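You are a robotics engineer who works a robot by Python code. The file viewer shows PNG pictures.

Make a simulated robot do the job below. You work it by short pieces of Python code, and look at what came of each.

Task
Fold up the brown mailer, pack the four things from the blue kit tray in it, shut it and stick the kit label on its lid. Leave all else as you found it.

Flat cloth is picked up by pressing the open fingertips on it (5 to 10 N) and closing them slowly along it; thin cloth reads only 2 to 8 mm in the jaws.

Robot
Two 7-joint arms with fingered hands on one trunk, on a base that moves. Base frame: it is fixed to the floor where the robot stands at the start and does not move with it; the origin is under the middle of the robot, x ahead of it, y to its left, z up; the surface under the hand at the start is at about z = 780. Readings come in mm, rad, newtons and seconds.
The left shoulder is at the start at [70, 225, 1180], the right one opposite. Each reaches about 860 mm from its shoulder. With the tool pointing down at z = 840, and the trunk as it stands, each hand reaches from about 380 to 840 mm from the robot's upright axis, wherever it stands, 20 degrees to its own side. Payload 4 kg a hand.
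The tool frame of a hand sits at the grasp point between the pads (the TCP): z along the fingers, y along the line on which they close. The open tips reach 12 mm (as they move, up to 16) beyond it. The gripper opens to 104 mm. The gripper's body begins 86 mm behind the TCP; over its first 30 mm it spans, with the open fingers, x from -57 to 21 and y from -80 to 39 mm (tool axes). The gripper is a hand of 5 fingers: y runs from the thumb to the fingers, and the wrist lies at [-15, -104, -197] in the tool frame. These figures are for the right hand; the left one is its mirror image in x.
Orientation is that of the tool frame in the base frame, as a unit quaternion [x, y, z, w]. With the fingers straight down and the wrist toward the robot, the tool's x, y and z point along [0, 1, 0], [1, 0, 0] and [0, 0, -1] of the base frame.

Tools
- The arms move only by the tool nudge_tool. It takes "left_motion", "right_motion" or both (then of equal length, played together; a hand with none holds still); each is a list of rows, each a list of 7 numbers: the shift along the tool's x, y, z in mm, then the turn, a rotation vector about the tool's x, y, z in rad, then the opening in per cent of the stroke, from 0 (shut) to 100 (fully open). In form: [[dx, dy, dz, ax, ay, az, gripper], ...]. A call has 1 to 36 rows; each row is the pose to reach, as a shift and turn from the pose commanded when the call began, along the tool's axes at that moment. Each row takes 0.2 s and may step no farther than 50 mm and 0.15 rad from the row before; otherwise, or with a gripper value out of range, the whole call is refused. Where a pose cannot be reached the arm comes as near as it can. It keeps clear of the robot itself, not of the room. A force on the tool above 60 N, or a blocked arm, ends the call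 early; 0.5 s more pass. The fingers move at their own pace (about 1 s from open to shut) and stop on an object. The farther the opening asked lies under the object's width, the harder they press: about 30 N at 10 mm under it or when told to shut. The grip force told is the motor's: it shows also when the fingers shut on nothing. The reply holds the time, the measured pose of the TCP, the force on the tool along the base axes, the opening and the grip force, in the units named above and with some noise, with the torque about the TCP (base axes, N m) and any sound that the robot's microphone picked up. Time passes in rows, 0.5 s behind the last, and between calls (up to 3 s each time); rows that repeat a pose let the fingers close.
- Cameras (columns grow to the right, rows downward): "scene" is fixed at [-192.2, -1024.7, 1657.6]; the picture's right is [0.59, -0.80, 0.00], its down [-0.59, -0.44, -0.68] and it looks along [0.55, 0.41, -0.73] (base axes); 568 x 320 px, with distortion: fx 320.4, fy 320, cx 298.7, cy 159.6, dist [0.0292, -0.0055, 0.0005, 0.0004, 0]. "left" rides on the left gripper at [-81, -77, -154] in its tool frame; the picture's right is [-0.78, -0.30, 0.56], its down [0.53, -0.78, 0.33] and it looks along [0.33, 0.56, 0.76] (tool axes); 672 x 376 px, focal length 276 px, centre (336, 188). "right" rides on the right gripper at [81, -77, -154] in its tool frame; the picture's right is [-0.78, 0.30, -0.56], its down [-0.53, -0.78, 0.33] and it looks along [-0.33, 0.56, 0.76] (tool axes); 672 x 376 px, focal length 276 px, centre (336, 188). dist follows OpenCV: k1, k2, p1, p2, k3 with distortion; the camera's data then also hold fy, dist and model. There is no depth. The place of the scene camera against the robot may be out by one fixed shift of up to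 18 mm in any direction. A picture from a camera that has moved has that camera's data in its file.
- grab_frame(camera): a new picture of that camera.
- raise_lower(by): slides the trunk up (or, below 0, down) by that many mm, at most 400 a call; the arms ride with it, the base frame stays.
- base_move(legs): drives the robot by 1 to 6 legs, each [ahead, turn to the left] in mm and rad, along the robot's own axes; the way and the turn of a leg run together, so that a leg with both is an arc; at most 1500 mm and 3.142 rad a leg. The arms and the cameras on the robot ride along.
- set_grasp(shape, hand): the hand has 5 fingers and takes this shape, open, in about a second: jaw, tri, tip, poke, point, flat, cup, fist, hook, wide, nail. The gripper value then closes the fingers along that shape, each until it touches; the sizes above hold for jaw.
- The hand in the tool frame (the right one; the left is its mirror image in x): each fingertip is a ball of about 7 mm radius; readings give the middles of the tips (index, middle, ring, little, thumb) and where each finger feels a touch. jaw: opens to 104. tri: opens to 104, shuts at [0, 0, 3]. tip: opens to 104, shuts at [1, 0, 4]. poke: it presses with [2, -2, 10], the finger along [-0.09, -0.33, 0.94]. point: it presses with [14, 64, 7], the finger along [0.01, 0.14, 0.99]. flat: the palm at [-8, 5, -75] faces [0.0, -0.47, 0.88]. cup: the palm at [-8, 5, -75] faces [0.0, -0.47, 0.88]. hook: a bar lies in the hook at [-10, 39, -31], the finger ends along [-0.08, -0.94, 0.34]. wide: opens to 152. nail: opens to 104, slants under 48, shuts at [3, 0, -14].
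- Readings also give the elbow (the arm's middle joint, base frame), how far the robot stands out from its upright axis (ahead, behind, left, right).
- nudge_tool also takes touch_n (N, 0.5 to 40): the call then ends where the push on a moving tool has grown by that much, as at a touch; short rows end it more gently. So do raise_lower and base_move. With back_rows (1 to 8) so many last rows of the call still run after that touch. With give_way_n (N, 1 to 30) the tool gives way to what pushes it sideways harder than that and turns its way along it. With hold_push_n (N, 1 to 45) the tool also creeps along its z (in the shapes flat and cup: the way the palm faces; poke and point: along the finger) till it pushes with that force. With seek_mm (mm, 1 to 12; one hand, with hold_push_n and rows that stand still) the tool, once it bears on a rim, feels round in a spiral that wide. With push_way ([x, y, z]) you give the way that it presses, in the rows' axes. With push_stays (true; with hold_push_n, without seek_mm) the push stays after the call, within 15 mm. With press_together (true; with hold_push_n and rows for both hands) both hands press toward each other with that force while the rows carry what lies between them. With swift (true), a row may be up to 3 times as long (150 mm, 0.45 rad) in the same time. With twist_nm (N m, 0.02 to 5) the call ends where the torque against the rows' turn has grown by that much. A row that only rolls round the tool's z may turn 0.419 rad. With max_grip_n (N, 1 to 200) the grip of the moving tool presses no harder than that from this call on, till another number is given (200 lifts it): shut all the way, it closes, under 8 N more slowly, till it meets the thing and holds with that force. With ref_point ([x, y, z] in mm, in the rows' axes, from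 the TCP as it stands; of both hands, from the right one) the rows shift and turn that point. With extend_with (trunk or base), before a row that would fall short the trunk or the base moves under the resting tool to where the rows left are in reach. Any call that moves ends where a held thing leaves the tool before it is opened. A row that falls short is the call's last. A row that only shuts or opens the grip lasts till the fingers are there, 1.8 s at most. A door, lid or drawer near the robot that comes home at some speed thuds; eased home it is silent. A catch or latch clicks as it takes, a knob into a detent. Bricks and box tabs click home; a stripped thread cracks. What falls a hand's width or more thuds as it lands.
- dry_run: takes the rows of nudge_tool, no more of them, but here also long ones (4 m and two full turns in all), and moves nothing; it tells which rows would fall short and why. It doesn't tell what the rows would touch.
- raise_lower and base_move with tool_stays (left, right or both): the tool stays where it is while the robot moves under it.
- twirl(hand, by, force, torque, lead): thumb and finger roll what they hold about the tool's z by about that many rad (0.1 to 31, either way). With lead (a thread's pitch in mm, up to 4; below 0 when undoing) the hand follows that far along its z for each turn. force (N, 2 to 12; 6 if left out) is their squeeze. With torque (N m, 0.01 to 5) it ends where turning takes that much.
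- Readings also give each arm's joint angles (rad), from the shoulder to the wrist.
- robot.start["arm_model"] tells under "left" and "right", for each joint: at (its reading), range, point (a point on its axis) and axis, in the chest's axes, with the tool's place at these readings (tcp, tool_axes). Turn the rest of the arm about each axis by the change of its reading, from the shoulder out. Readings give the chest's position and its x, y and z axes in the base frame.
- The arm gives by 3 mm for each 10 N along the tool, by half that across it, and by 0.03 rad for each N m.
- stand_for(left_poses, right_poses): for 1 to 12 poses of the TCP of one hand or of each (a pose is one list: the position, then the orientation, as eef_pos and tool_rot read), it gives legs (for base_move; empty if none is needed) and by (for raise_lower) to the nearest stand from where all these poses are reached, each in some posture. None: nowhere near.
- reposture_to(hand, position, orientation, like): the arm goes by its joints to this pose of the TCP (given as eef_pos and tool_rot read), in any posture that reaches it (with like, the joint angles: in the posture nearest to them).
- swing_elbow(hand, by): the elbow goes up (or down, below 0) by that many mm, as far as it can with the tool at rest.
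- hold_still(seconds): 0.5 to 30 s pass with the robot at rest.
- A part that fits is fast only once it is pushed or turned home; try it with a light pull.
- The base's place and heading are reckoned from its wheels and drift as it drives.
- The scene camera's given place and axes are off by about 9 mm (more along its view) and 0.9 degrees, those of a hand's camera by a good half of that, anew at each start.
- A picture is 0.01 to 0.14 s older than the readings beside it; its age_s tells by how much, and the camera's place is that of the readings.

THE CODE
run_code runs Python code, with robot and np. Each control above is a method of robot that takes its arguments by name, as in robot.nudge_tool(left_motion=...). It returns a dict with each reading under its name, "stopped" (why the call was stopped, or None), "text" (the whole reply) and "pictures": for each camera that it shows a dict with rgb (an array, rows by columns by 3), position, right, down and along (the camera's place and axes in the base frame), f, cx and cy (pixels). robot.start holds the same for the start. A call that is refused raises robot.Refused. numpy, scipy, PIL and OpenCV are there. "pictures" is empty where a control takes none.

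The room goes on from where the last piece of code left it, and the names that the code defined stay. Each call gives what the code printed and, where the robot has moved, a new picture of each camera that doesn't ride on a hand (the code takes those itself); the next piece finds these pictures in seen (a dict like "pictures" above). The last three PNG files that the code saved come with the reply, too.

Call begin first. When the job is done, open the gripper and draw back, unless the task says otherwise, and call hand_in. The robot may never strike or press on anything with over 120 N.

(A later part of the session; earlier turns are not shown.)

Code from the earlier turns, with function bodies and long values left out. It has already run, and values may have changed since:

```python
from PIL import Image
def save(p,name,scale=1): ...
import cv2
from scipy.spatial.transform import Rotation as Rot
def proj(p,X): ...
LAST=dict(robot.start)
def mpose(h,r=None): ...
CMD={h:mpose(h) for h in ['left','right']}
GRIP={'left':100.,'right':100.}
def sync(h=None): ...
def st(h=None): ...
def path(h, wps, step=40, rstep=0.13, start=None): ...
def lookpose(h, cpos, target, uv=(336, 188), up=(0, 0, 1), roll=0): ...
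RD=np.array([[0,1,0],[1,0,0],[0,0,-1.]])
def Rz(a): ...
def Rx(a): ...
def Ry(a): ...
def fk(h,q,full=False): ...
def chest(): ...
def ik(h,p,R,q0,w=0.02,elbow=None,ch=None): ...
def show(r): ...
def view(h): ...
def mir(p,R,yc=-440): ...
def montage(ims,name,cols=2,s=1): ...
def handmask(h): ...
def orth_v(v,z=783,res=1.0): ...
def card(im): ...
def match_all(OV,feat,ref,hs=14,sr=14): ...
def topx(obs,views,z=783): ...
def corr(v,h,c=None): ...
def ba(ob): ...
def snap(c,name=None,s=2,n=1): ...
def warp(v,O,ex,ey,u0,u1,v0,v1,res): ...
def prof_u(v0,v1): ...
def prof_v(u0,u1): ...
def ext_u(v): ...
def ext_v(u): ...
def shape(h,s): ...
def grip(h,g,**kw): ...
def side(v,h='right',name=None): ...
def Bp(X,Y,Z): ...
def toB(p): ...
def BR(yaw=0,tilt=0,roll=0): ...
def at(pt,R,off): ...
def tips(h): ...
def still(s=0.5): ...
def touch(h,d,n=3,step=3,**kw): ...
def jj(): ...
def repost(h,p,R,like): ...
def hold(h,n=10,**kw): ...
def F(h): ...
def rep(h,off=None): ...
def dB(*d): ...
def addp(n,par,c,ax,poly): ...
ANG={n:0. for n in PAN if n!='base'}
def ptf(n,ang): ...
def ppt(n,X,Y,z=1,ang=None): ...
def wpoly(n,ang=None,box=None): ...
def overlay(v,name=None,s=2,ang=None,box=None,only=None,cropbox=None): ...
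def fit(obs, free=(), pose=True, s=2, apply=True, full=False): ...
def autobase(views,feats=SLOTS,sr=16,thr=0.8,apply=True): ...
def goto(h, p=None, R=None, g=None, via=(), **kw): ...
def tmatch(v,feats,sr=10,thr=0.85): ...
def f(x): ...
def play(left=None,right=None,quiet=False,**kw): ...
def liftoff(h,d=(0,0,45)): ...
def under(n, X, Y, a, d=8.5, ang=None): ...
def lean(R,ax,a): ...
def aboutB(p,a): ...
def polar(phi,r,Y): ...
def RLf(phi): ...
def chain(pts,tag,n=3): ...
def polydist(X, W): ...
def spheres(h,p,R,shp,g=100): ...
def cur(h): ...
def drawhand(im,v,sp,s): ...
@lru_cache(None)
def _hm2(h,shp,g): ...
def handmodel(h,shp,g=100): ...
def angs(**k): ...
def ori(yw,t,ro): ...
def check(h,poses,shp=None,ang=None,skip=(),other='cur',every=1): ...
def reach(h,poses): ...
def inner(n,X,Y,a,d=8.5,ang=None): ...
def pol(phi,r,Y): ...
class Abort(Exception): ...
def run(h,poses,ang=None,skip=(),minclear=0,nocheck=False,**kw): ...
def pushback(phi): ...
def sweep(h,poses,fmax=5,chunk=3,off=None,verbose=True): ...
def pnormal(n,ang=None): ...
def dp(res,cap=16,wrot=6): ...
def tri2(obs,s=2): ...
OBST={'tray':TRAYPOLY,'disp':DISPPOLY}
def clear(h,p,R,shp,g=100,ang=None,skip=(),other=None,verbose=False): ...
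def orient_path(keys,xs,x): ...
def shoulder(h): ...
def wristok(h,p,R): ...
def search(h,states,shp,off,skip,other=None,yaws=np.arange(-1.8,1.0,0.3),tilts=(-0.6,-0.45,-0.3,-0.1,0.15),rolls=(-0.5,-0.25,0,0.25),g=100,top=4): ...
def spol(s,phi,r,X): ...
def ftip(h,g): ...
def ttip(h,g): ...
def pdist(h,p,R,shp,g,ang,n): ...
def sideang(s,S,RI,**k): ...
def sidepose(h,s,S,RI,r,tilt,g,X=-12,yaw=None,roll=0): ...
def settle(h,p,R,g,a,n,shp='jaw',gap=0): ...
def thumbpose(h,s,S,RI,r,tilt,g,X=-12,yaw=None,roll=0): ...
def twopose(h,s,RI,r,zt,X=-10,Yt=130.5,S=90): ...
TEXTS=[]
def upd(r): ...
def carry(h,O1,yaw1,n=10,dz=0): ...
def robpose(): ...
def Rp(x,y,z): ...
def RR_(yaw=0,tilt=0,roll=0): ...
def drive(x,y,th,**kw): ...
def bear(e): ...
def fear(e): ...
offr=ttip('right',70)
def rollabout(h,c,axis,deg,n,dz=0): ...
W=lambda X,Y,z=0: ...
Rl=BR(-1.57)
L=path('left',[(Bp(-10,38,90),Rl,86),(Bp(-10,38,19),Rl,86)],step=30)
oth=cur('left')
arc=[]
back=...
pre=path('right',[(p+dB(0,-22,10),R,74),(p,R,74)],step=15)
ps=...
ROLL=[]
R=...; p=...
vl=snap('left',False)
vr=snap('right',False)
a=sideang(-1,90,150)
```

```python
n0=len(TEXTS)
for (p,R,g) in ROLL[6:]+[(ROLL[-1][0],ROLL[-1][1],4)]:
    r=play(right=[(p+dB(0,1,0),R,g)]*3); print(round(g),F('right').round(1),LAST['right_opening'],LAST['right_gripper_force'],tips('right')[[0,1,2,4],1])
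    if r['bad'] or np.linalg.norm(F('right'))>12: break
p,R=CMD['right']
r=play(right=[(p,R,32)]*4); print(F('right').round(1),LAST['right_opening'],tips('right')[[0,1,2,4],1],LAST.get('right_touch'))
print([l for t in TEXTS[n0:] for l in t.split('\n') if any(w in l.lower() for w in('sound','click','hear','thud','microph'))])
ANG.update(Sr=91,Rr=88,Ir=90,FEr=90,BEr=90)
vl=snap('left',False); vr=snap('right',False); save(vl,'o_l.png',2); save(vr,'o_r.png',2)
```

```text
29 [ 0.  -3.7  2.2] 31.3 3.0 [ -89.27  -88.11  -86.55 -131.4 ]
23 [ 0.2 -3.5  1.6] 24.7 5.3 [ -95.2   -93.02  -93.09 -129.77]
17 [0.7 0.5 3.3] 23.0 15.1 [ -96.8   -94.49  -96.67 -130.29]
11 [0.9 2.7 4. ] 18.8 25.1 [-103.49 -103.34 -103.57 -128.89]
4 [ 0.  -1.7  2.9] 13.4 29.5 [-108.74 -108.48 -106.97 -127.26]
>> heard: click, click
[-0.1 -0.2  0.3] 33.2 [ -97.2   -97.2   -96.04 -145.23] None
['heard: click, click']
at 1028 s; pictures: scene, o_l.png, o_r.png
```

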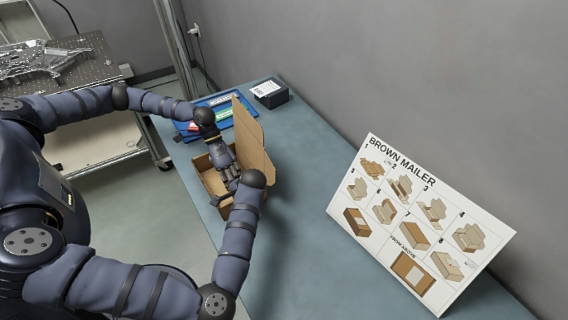

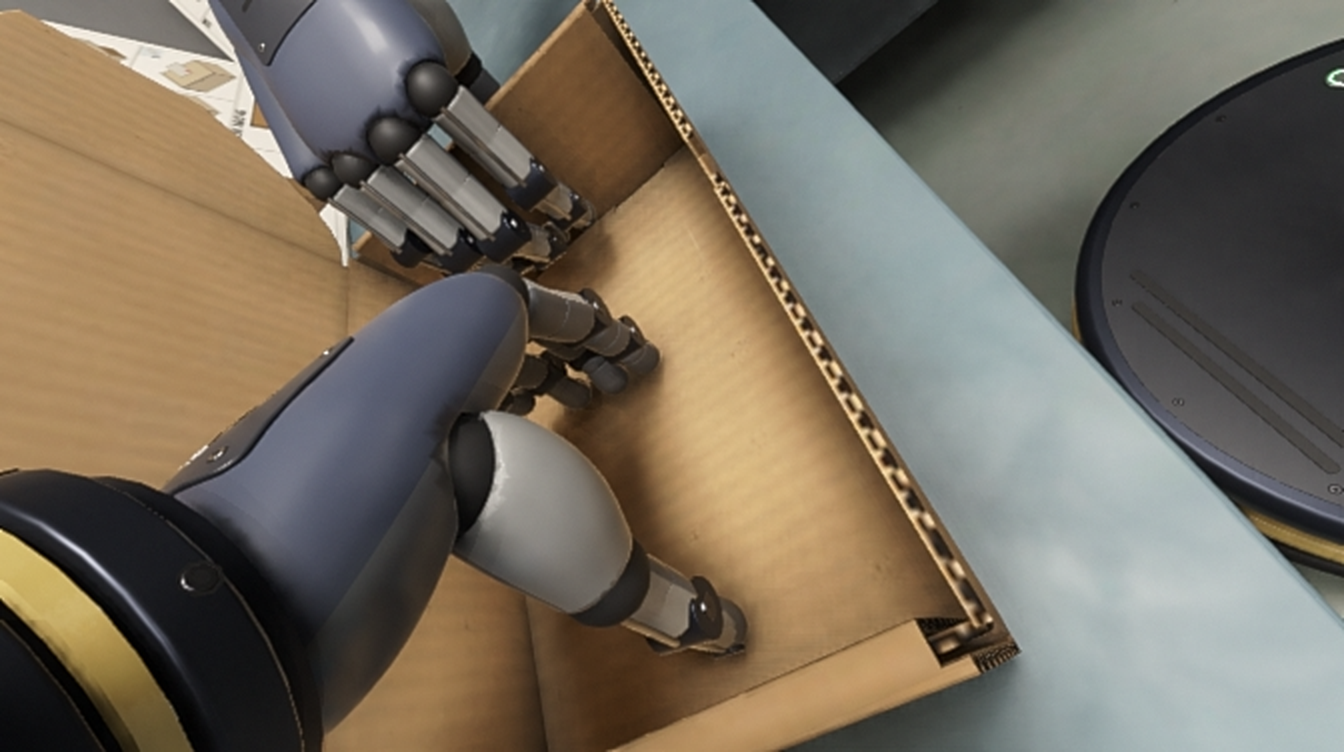

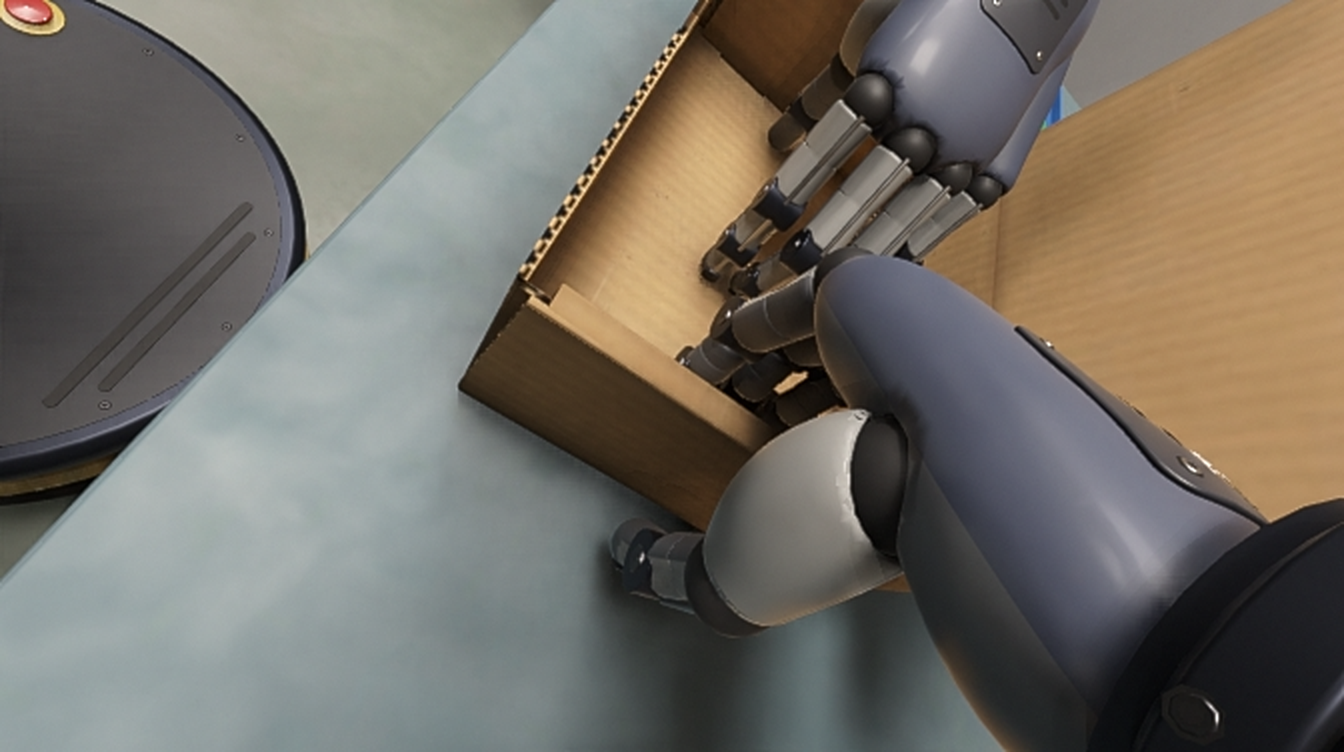

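```python
_snap0=snap
p,R=CMD['right']
run('right',path('right',[(p+[0,0,100],R,45),(Bp(-90,-190,220),BR(0.8),60)],step=35),minclear=2)
liftoff('left',dB(0,-3,40))
run('left',path('left',[(Bp(-10,35,130),Rl,86),(Bp(-80,150,230),BR(-0.8),100)],step=35),minclear=2)
vl=snap('left',False); vr=snap('right',False); overlay(vl,'o_l'); overlay(vr,'o_r')
tc=np.array([465,-80,785.])
for cp in ([250,60,1080],[380,120,1080],[330,-60,1100]):
    for roll in (0.3,0.6,0.9):
        p,R=lookpose('left',np.array(cp,float),tc,uv=(470,190),roll=roll); print(cp,roll,p.round(),round(wristok('left',p,R)),Rot.from_matrix(BR(0).T@R).as_rotvec().round(2),clear('left',p,R,'jaw',100))
```

```text
>> stopped in row 3 (left hand): the held thing left the tool; the commanded pose is now the measured one
[250, 60, 1080] 0.3 [386.  76. 948.] 189 [-0.32 -0.14 -0.04] 114.75772425409525
[250, 60, 1080] 0.6 [402.  64. 965.] 175 [-0.35  0.02  0.21] 128.9864595766522
[250, 60, 1080] 0.9 [412.  46. 981.] 167 [-0.36  0.17  0.47] 147.18089013655018
[380, 120, 1080] 0.3 [497.  68. 940.] 2 [-0.2  -0.19  0.54] 123.94416367493653
[380, 120, 1080] 0.6 [504.  48. 955.] -3 [-0.27 -0.06  0.8 ] 135.6906262898533
[380, 120, 1080] 0.9 [503.  26. 970.] 0 [-0.33  0.08  1.06] 147.3544465349502
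[330, -60, 1100] 0.3 [402.  18. 942.] 180 [-0.04 -0.07 -0.48] 124.5196809496581
[330, -60, 1100] 0.6 [426.  13. 953.] 174 [-0.03  0.05 -0.21] 134.15412764553548
[330, -60, 1100] 0.9 [447.   0. 962.] 150 [-0.02  0.16  0.07] 144.84432560886796
at 1035 s; pictures: scene, o_l.png, o_r.png
```

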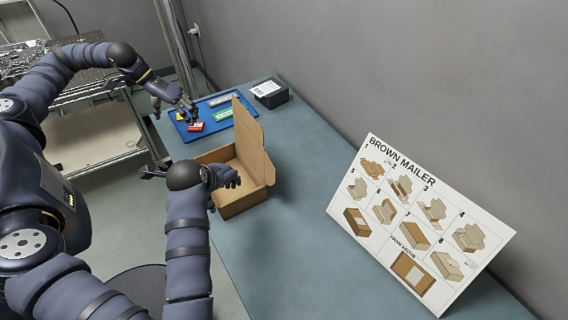

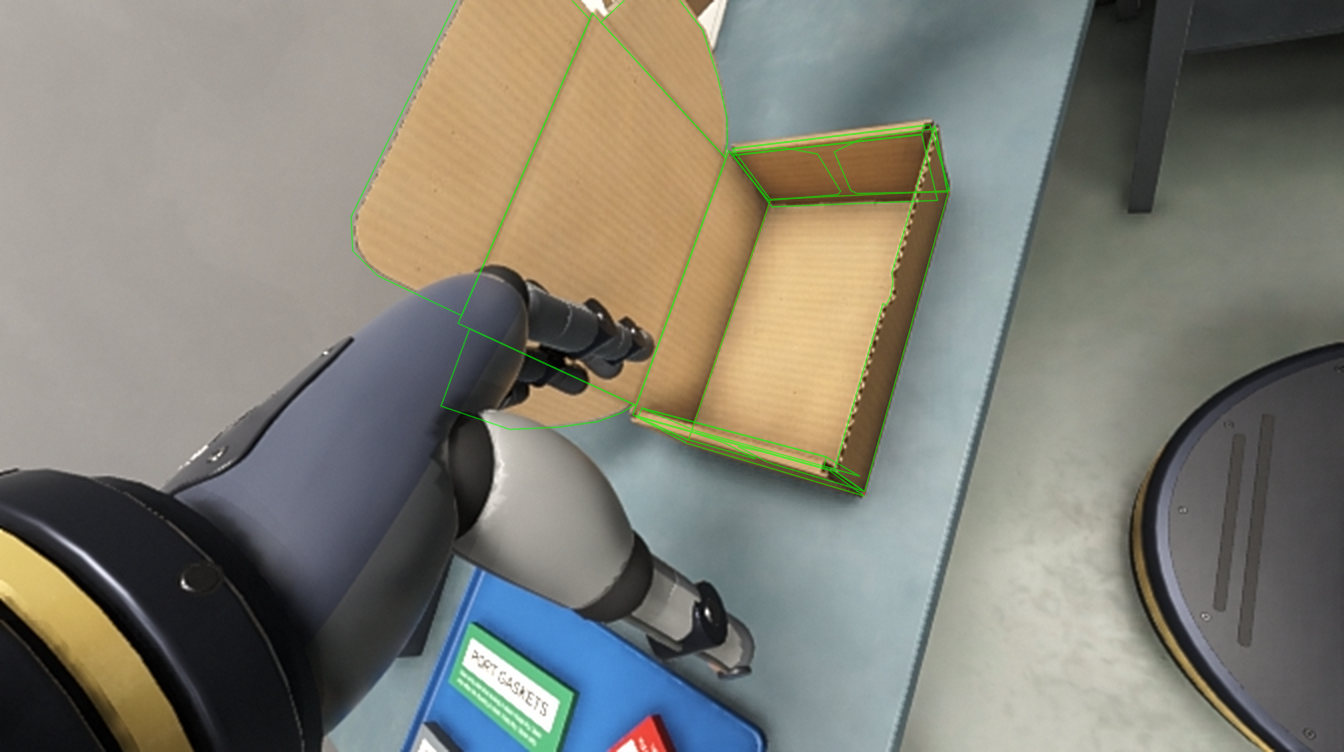

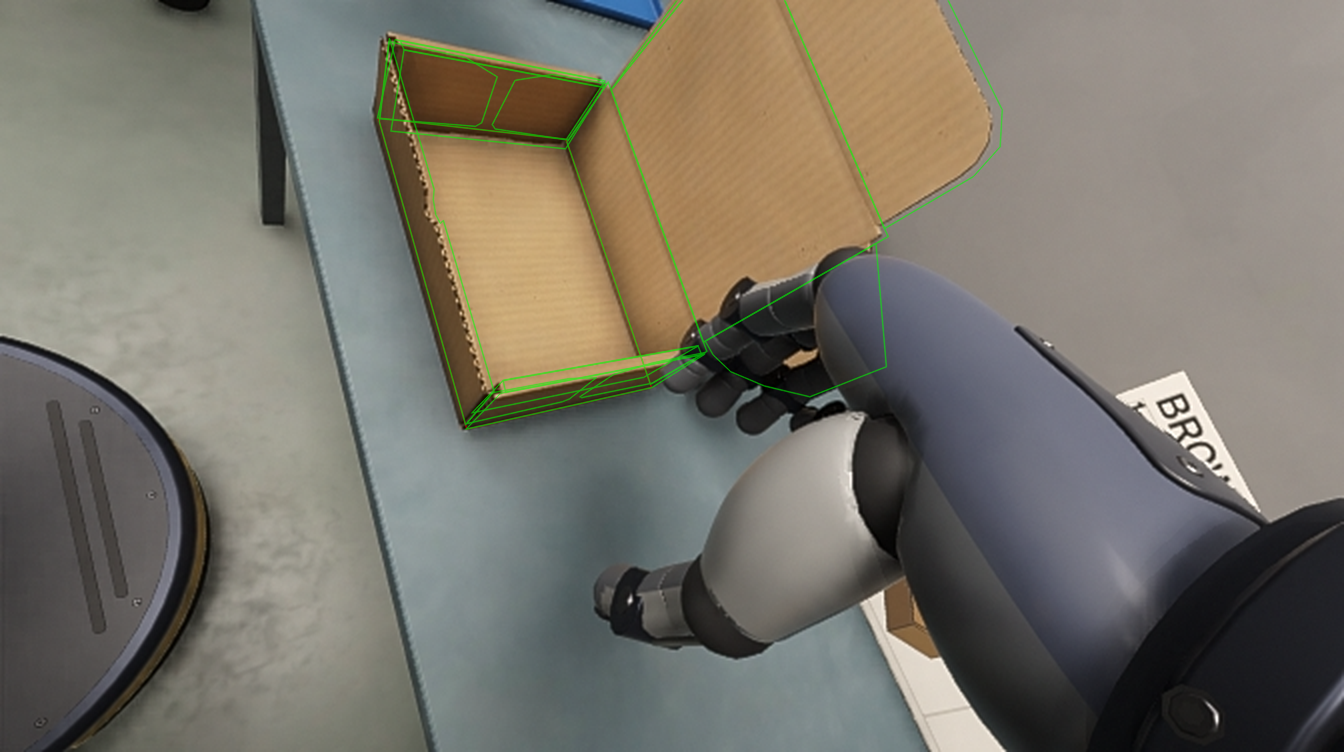

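```python
TV=[]
for i,(cp,roll,t) in enumerate([([250,60,1060],0.5,[440,-70,785]),([400,60,1060],0.4,[480,-90,785]),([360,-110,1080],0.9,[470,-70,785])]):
    p,R=lookpose('left',np.array(cp,float),np.array(t,float),uv=(490,190),roll=roll)
    ps=path('left',[(p,R,100)]); print(check('left',ps),wristok('left',p,R)); run('left',ps,minclear=20); still()
    v=snap('left',False,n=3); TV.append(v); save(v,f't{i}.png',2)
```

```text
(107, 9, ('tray', 107, 'ttip')) 179.91015713388708
(100, 3, ('tray', 100, 'ttip')) 11.106194105398913
(102, 0, ('tray', 102, 'ttip')) 173.19999345900357
at 1042 s; pictures: scene, t0.png, t1.png, t2.png
```

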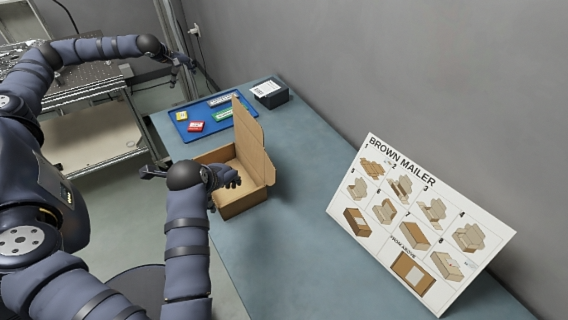

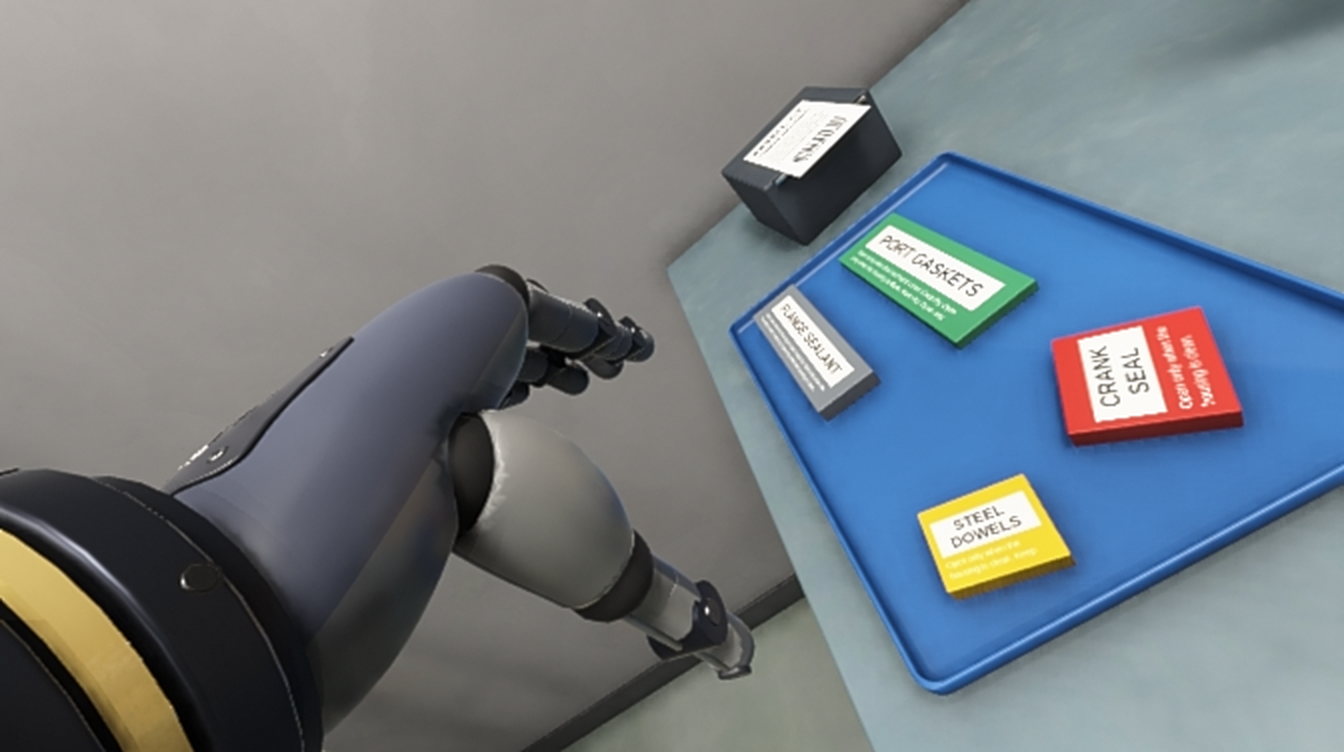

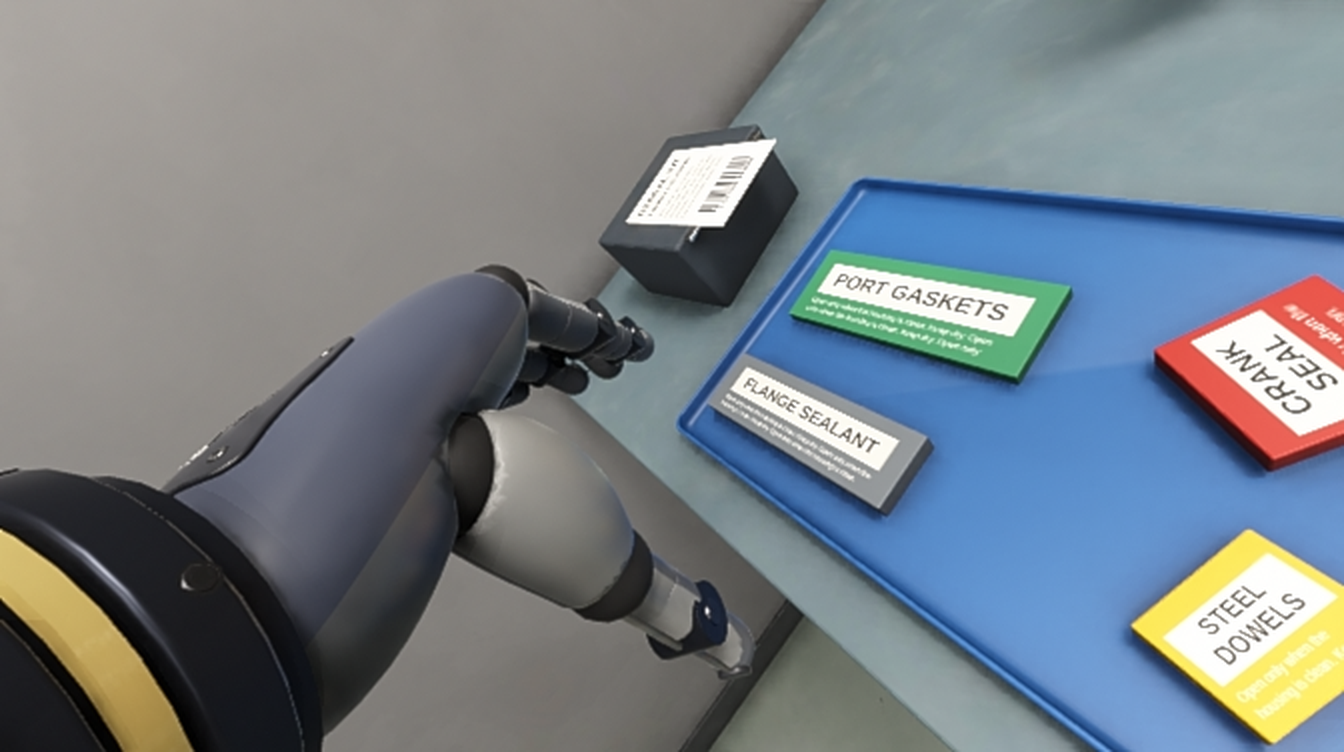

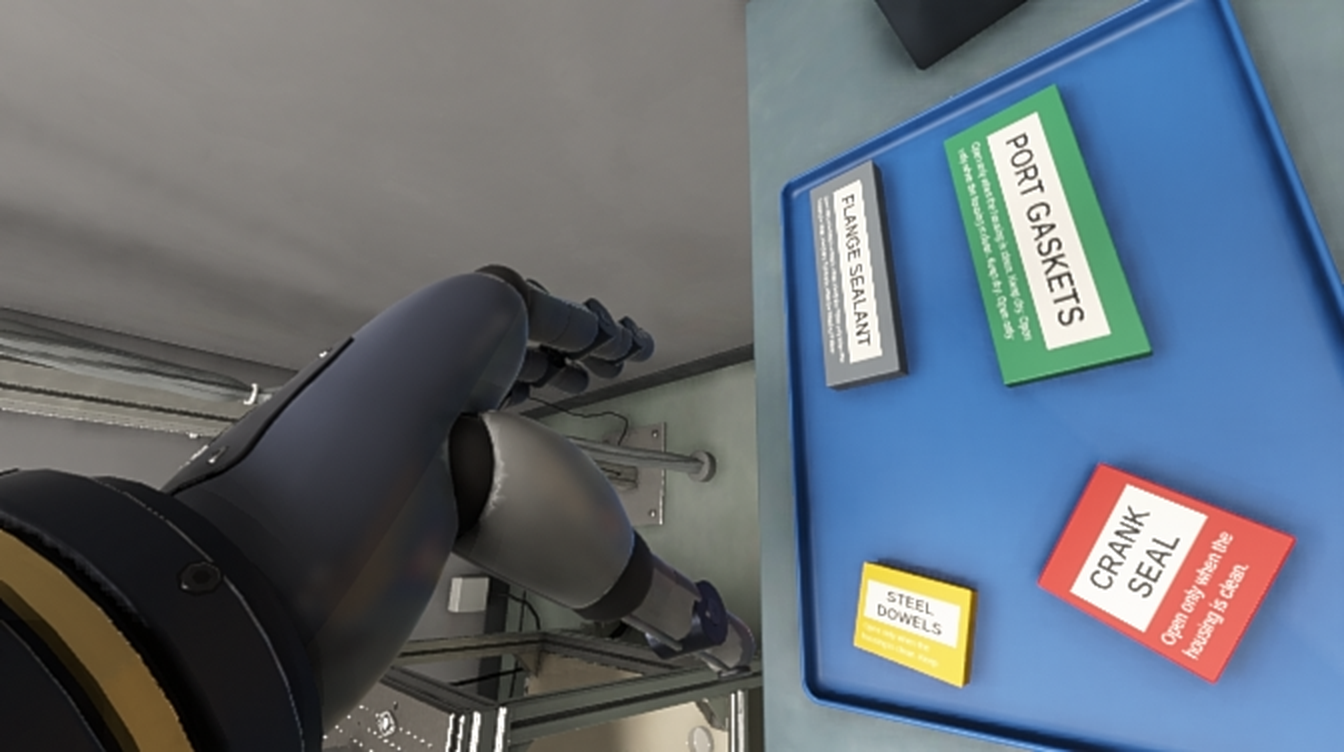

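```python
a,b,c=TV
OB={'green':[[(a,839,258),(b,791,313),(c,945,140)],[(a,891,213),(b,831,250),(c,1056,85)],[(a,1036,281),(b,1071,286),(c,1152,352)],[(a,958,343),(b,1018,378),(c,1006,383)]],
'grey':[[(a,754,315),(b,709,404),(c,810,188)],[(a,792,286),(b,746,353),(c,871,160)],[(a,873,371),(b,927,437),(c,901,370)],[(a,819,411),(b,879,508),(c,827,386)]],
'red':[[(a,1052,341),(b,1155,350),(c,1101,463)],[(a,1199,307),(b,1310,276),(c,1295,538)],[(a,1242,412),(c,1214,682)],[(a,1068,433),(b,1271,459),(c,1038,583)]],
'yellow':[[(a,918,513),(b,1131,626),(c,864,562)],[(a,1023,474),(b,1248,530),(c,972,591)],[(a,1071,554),(c,962,687)],[(a,951,593),(b,1269,743),(c,853,647)]],
'label':[[(a,744,158),(b,626,222)],[(a,803,100),(b,674,151)],[(a,870,106),(b,776,139)],[(a,799,177),(b,725,226)]],
'disp':[[(a,722,172),(b,599,241)],[(a,806,86),(b,668,138)],[(a,868,89),(b,758,125)],[(a,763,191),(b,675,250)],[(a,806,245),(b,727,306),(c,922,69)],[(a,902,153),(b,799,192)]]}
ITEM={}
for k,cs in OB.items():
    Pn=[]
    for o in cs:
        X,e=tri2(o); Pn.append(X); print(k,X.round(1),np.abs(e).max().round(1))
    Pn=np.array(Pn); ITEM[k]=Pn
    print('  sides',np.linalg.norm(Pn[:4]-np.roll(Pn[:4],-1,0),axis=1).round(1),'centre',Pn[:4].mean(0))
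print(tri2([(a,962,348),(b,1017,384)]),tri2([(a,828,420),(b,886,516),(c,836,390)]),tri2([(a,1075,445),(b,1270,470)]))
```

```text
green [ 590.8 -132.1  794.9] 0.8
green [ 573.8 -182.4  795. ] 1.1
green [ 434.3 -136.   793.8] 0.9
green [452.2 -85.  792.4] 0.9
  sides [ 53.  147.   54.1 146.5] centre [ 512.78 -133.87  793.99]
grey [628.8 -58.1 799.5] 0.8
grey [612.8 -96.4 799. ] 0.9
grey [485.4 -47.5 797.9] 0.4
grey [500.5  -7.6 799.1] 0.3
  sides [ 41.5 136.4  42.7 137.8] centre [556.87 -52.4  798.86]
red [402.4 -96.6 797.8] 1.1
red [ 357.1 -129.7  797.5] 0.5
red [323.9 -83.9 795.6] 0.2
red [369.9 -50.9 797.8] 1.0
  sides [56.1 56.7 56.7 56.2] centre [363.31 -90.27 797.17]
yellow [405.1  17.4 797.4] 0.7
yellow [375.8 -24.3 796.3] 1.0
yellow [342.5  -0.6 796.3] 0.1
yellow [371.2  41.3 796.9] 1.5
  sides [51.  40.9 50.8 41.5] centre [373.65   8.47 796.73]
label [ 727.1 -187.4  857.9] 0.3
label [ 710.8 -262.7  856.2] 0.2
label [ 600.  -232.2  857.9] 0.5
label [ 612.4 -156.   860. ] 0.5
  sides [ 77.1 114.9  77.2 118.9] centre [ 662.56 -209.58  857.98]
disp [ 756.2 -174.7  855. ] 0.7
disp [ 731.5 -288.1  854.2] 0.2
disp [ 626.1 -259.9  854.8] 0.4
disp [ 656.  -147.2  855.2] 0.9
disp [ 657.5 -149.7  784.4] 0.4
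disp [ 625.2 -258.5  787.1] 0.0
  sides [116.1 109.1 116.6 103.9] centre [ 692.47 -217.47  854.8 ]
(array([453.11, -86.  , 784.96]), [array([-0. , -0.1]), array([-0.,  0.])]) (array([500.82,  -7.53, 787.55]), [array([-0.4, -0.1]), array([-0.1, -0. ]), array([0.5, 0.3])]) (array([368.97, -50.16, 788.81]), [array([ 0.2, -0.5]), array([-0. ,  0.6])])
at 1042 s; pictures: none, as the robot has not moved
```

```python
OBST['tray'][:,2]=800
OBST['disp']=np.array([[756,-175,858],[731,-288,858],[622,-260,858],[650,-146,858.]])
run('right',path('right',[(Rp(330,-370,1030),RR_(0.3),60)]),minclear=20)
run('left',path('left',[(Rp(450,330,980),RR_(-0.9),100)]),minclear=20)
shape('left','tri'); still(); print(LAST['left_fingertips'])
r=upd(robot.base_move(legs=[[140,0]])); show(r); sync(); print(LAST['robot x, y, heading'],LAST['chest position'])
for g in (75,60,45):
    grip('left',g); still(); print(g,LAST['left_opening'],LAST['left_fingertips'])
```

```text
[[-7.4, 57.7, 2.7], [8.4, 59.6, 3.3], [25.3, -7.0, -54.7], [35.6, -7.9, -59.3], [-0.4, -59.0, 2.5]]
[-129.2, -297.5, -0.352] [-132.7, -297.0, 1136.0]
75 80.2 [[-8.3, 45.7, 4.0], [8.6, 45.8, 3.9], [25.3, -7.0, -54.7], [36.7, -8.0, -62.2], [0.9, -47.1, 2.9]]
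60 63.1 [[-7.6, 37.6, 3.8], [9.4, 38.2, 4.2], [25.0, -6.8, -54.8], [35.6, -8.0, -62.2], [-0.2, -38.7, 3.3]]
45 46.2 [[-8.0, 31.2, 4.1], [9.3, 30.2, 4.5], [25.0, -6.8, -54.8], [35.5, -8.2, -60.6], [0.1, -30.9, 3.2]]
at 1056 s; pictures: scene
```

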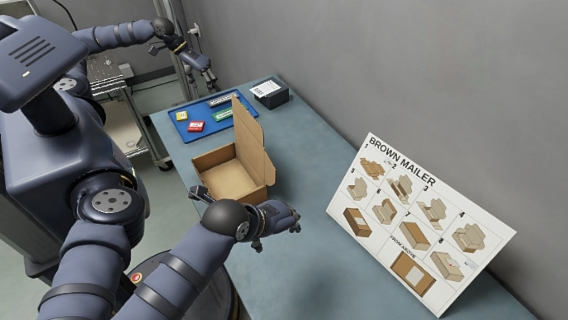

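```python
def itemframe(k):
    Pn=ITEM[k]; c=Pn.mean(0); e1=(Pn[0]-Pn[3]+Pn[1]-Pn[2])[:2]/2; e2=(Pn[0]-Pn[1]+Pn[3]-Pn[2])[:2]/2
    return c,e1,e2
def drawpolys(v,polys,name,s=2,col=(255,0,255)):
    im=np.ascontiguousarray(np.array(Image.fromarray(v['rgb']).resize((int(v['rgb'].shape[1]*s),int(v['rgb'].shape[0]*s)),Image.LANCZOS)))
    for W in polys:
        if ((W-v['position'])@v['along']).min()<15: continue
        uv=(proj(v,W)+.5)*s-.5; cv2.polylines(im,[np.clip(uv*16,-1e6,1e6).astype(np.int32)],True,col,1,cv2.LINE_AA,4)
    if name: Image.fromarray(im).save(name+'.png')
    return im
c,e1,e2=itemframe('green'); ya=np.arctan2(e1[1],e1[0])-np.pi/2; Rg=Rz(ya)@RD
ps=path('left',[(np.r_[c[:2],900],Rg,70),(np.r_[c[:2],835],Rg,70)]); print(np.degrees(ya),wristok('left',np.r_[c[:2],795],Rg),check('left',ps))
run('left',ps,minclear=10); still(); st('left'); jj()
v=snap('left',False); drawpolys(v,[ITEM[k][:4] for k in ITEM],'o_l')
```

```text
-108.56843094627206 52.92304931743956 (24, 6, ('tray', 24, 'tip'))
left p [ 514.8 -135.4  833.8] err [ 2.02 -1.53 -1.2 ] rerr 0.008 F [-0.3, 0.3, 0.7] op 70.1 gf 0.0
left [1.265, 0.995, -1.388, 1.103, 2.108, -1.386, -1.548] elbow [279.3, 76.9, 1078.3]
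right [1.213, 2.058, -0.916, 2.412, 1.836, -1.028, 0.157] elbow [-366.0, -771.3, 1193.7]
at 1058 s; pictures: scene, o_l.png
```

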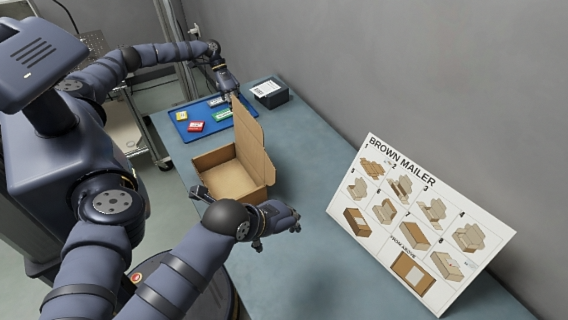

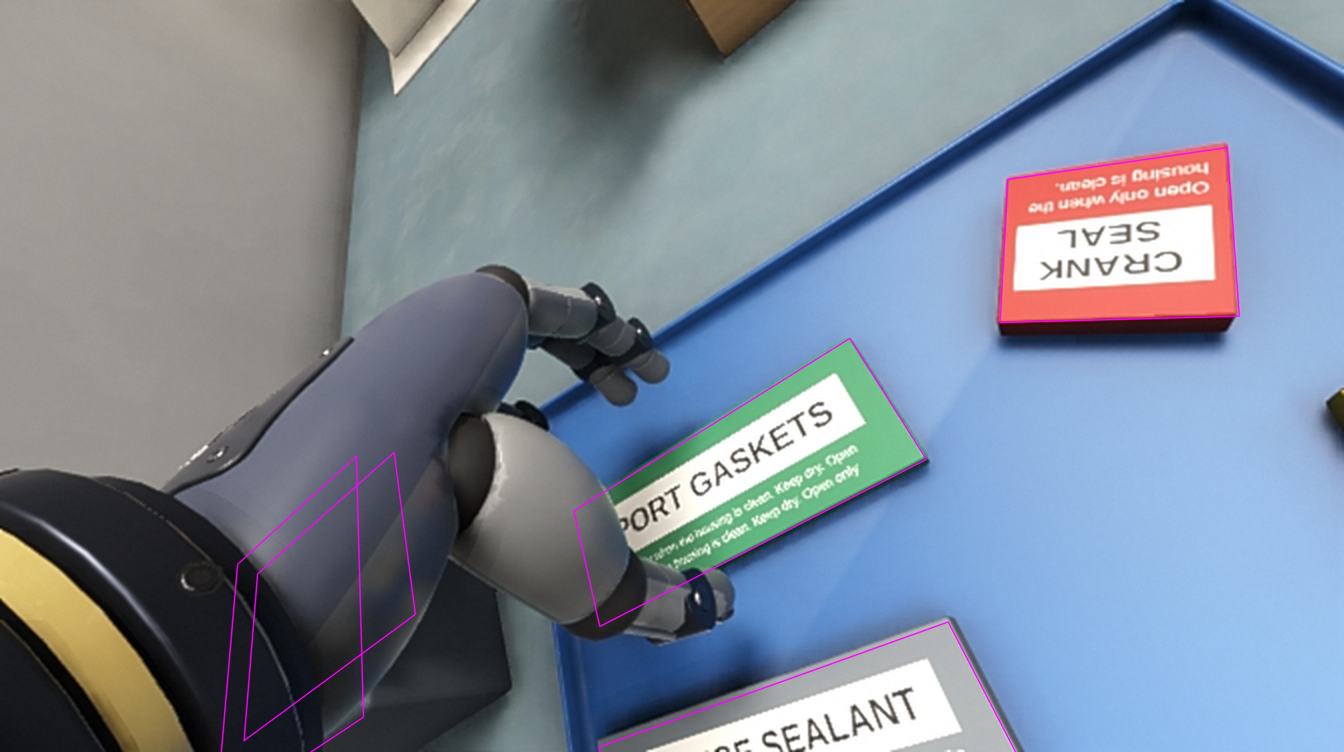

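```python
def wtips(h):
    p,R=mpose(h); return np.array([p+R@np.array(t) for t in LAST[h+'_fingertips']])
def pick(h,c,R,gopen,gshut=0,n=12):
    goto(h,np.r_[c[:2],808],R,gopen,step=20)
    r=touch(h,[0,0,-18],n=2.5,step=3); still(); print('z',mpose(h)[0],wtips(h)[[0,1,4],2],LAST[h+'_contact_force'],LAST.get(h+'_touch')); sync(h)
    p,_=CMD[h]
    r=play(**{h:[(p,R,gshut)]*7},max_grip_n=n,hold_push_n=1.5); st(h); print(wtips(h)[[0,1,4]],LAST.get(h+'_touch'))
    p,_=CMD[h]; z0=p[2]
    r=play(**{h:path(h,[(p+[0,0,24],R,gshut),],step=8)+path(h,[(p+[0,0,70],R,gshut)],step=20,start=(p+[0,0,24],R,gshut))}); still(); st(h); print(LAST.get(h+'_touch'))
    return z0
z0=pick('left',c,Rg,68)
v=snap('left',False); drawpolys(v,[ITEM['green'][:4]+[0,0,70]],'o_l')
```

```text
>> stopped in row 5 (left hand): the force on the tool changed by as much as was asked; the commanded pose now lies on the row's line, as far along as the tool got
z [ 512.2 -134.7  795.4] [791.76 791.09 792.57] [0.0, 0.2, 1.7] [None, [12.8, 43.3, 11.8], None, None, None]
left p [ 512.3 -135.1  795. ] err [0. 0. 0.] rerr 0.000 F [0.4, -0.1, 1.4] op 49.3 gf 11.2
[[ 493.89 -162.7   790.69]
 [ 510.54 -167.75  790.84]
 [ 522.79 -102.88  791.58]] [[-9.6, 27.3, 3.7], [8.6, 27.2, 4.5], None, None, [0.1, -28.9, 3.6]]
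left p [ 512.6 -135.2  865.1] err [ 0.3 -0.1  0.1] rerr 0.008 F [-0.3, -0.7, 0.2] op 49.3 gf 11.6
[[-8.6, 27.0, 3.7], [8.8, 26.5, 3.4], None, None, [-0.4, -28.6, 2.8]]
at 1065 s; pictures: scene, o_l.png
```

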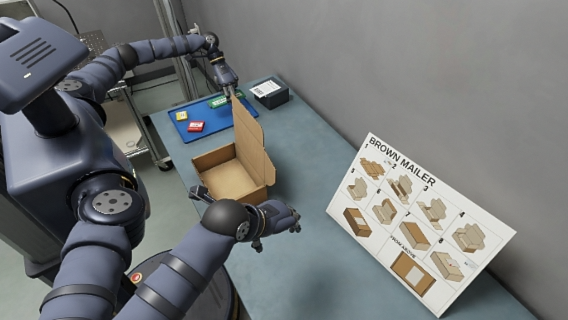

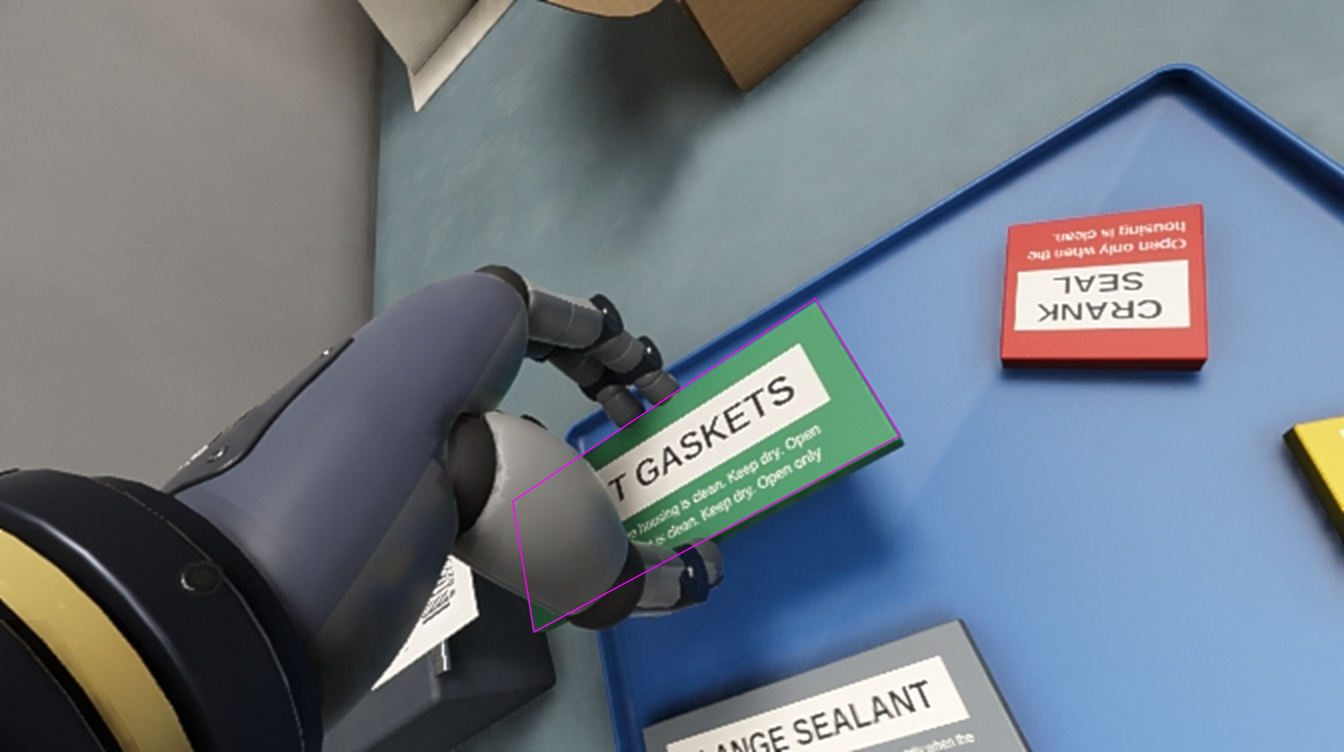

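```python
R0=BR(0)
ps=path('left',[(Bp(120,340,130),BR(-1.3),0),(Bp(-10,250,135),BR(-0.6),0),(Bp(-10,80,135),R0,0),(Bp(8,0,125),R0,0)],step=35,rstep=0.1)
print(check('left',[(p,R,50) for p,R,g in ps]),min(wristok('left',p,R) for p,R,g in ps))
print(clear('left',Bp(10,0,14),R0,'tri',65,verbose=True,skip=[('tip','base'),('ttip','base'),('tip','table'),('ttip','table'),('fing','base'),('fing','table')]))
run('left',ps,nocheck=True); still(); st('left'); jj()
vl=snap('left',False); overlay(vl,'o_l'); vr=snap('right',False); overlay(vr,'o_r')
```

```text
(24, 18, ('L', 24, 'fing')) -40.48211823373447
[('B', 7, 'fing'), ('L', 16, 'fing'), ('base', 21, 'thumb'), ('table', 23, 'thumb'), ('tray', 239, 'little'), ('disp', 364, 'little')]
Traceback (most recent call last):
  File "code158", line 5, in <module>
    run('left',ps,nocheck=True); still(); st('left'); jj()
    ~~~^^^^^^^^^^^^^^^^^^^^^^^^
  File "code71", line 8, in run
    if 'every row is in reach' not in t: raise Abort(t)
                                         ^^^^^^^^^^^^^^
Abort: left hand would fall short: row 11, 12, 13, 14, 15, 16, 17, 18, 19 (row 11: joint 4 at its end (1 is at the shoulder); short by 9.0 mm and 0.035 rad; another posture of the arm reaches the last pose; with extend_with the robot looks for a place from which the
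at 1065 s; pictures: scene
```

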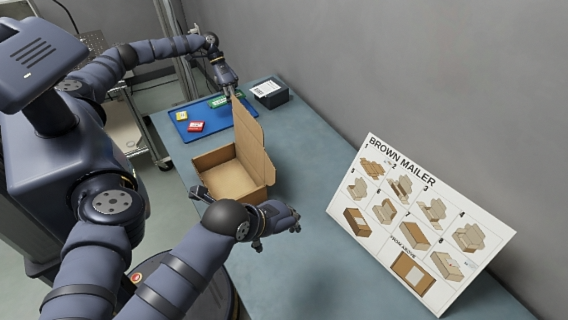

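```python
ps=path('left',[(Bp(120,340,125),BR(-1.4),0),(Bp(-18,250,125),BR(-1.2),0),(Bp(-18,60,125),BR(-1.0),0),(Bp(-10,10,125),BR(-0.5),0),(Bp(8,0,125),R0,0)],step=35,rstep=0.1)
print(check('left',[(p,R,50) for p,R,g in ps]),min(wristok('left',p,R) for p,R,g in ps))
run('left',ps,nocheck=True); still(); st('left'); jj()
vl=snap('left',False); overlay(vl,'o_l'); vr=snap('right',False); overlay(vr,'o_r')
```

```text
(24, 22, ('L', 24, 'fing')) 3.75521031040023
left p [ 229.3 -419.3  903.8] err [-0.07  1.42 -1.2 ] rerr 0.002 F [0.1, 0.5, -0.4] op 49.1 gf 11.9
left [1.379, 0.346, -1.531, 2.332, 0.794, -1.88, 1.812] elbow [334.3, -131.8, 1075.1]
right [1.211, 2.058, -0.906, 2.41, 1.843, -1.031, 0.155] elbow [-366.3, -770.7, 1192.6]
at 1070 s; pictures: scene, o_l.png, o_r.png
```

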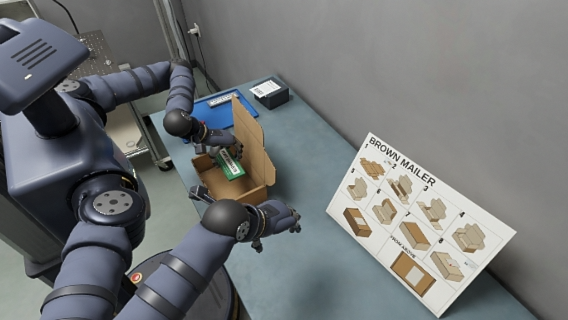

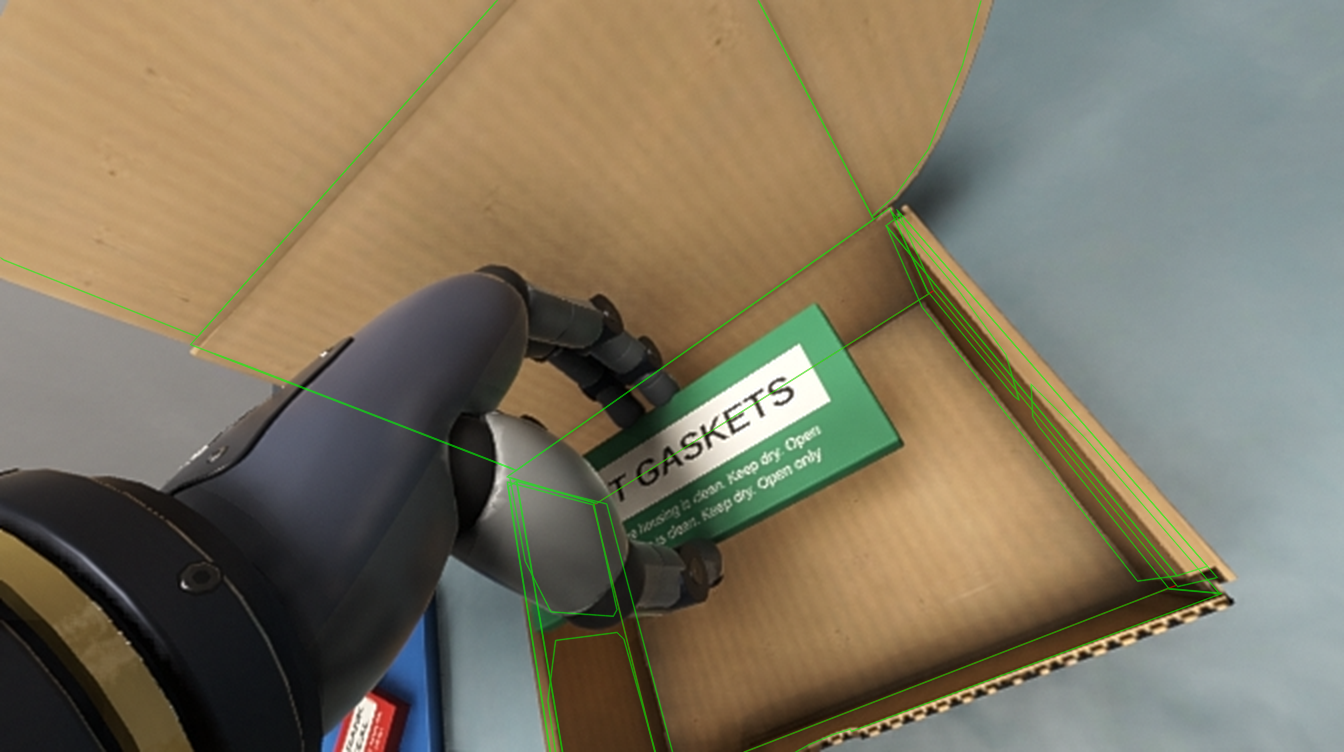

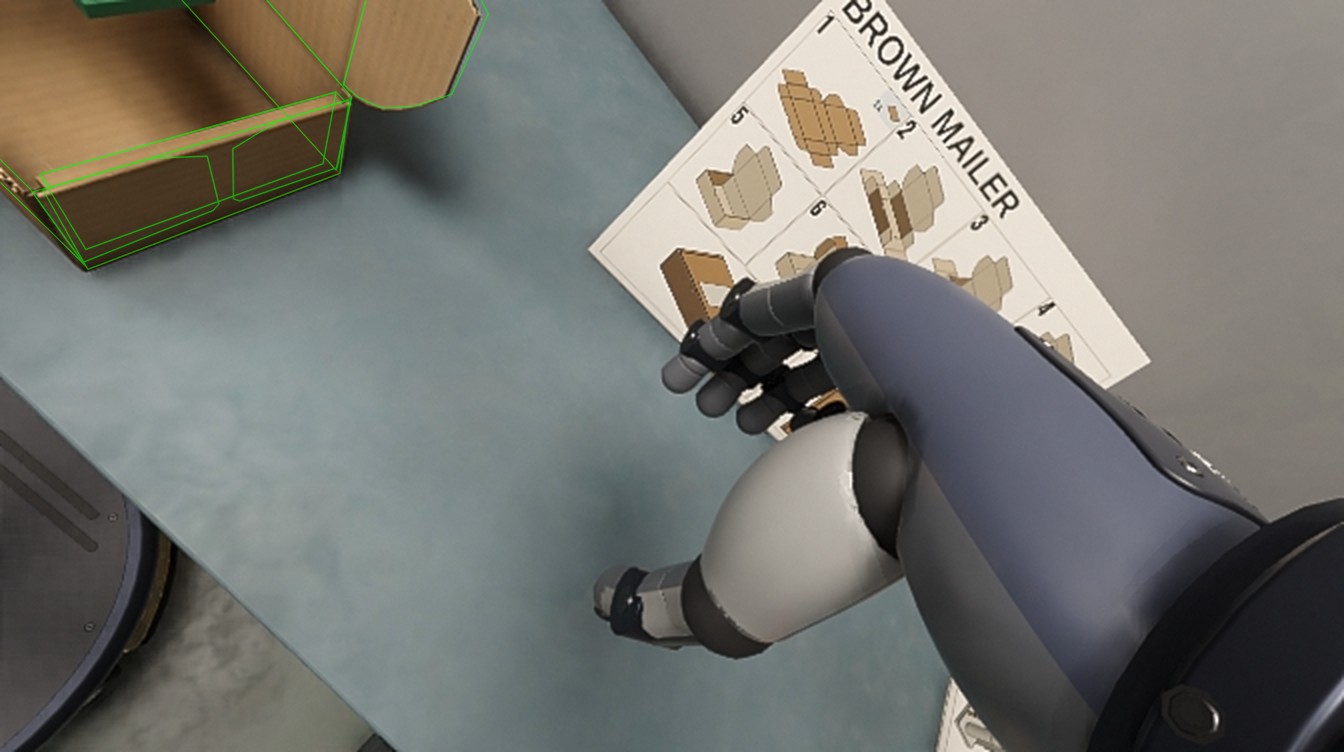

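```python
def place(h,X,Y,zexp,R,gopen,zup=125):
    g=GRIP[h]
    r=play(**{h:path(h,[(Bp(X,Y,zexp+9),R,g)],step=25)}); still(); print(toB(mpose(h)[0]),F(h))
    r=touch(h,[0,0,-15],n=2,step=3); still(); print('down',toB(mpose(h)[0]),F(h)); sync(h)
    p,_=CMD[h]; r=play(**{h:[(p+[0,0,0.5],R,gopen)]*5}); print(LAST[h+'_opening'],LAST.get(h+'_touch'))
    r=play(**{h:path(h,[(p+[0,0,25],R,gopen)],step=12)+path(h,[(Bp(X-5,Y,zup),R,gopen)],step=30,start=(p+[0,0,25],R,gopen))})
print(reach('left',path('left',[(Bp(8,0,14),R0,0)])))
place('left',8,0,14,R0,62); jj()
vl=snap('left',False); overlay(vl,'o_l')
```

```text
every row is in reach
[ 8.54  1.42 22.4 ] [0.18 0.2  0.34]
>> stopped in row 4 (left hand): the force on the tool changed by as much as was asked; the commanded pose now lies on the row's line, as far along as the tool got
down [ 8.04  0.25 14.  ] [ 0.13 -0.28  0.15]
66.3 [None, [13.4, 41.4, 12.8], None, None, None]
left [1.546, 0.33, -1.653, 2.349, 0.895, -1.78, 1.943] elbow [340.3, -137.4, 1115.7]
right [1.213, 2.056, -0.897, 2.407, 1.848, -1.04, 0.157] elbow [-365.6, -770.7, 1191.8]
at 1078 s; pictures: scene, o_l.png
```

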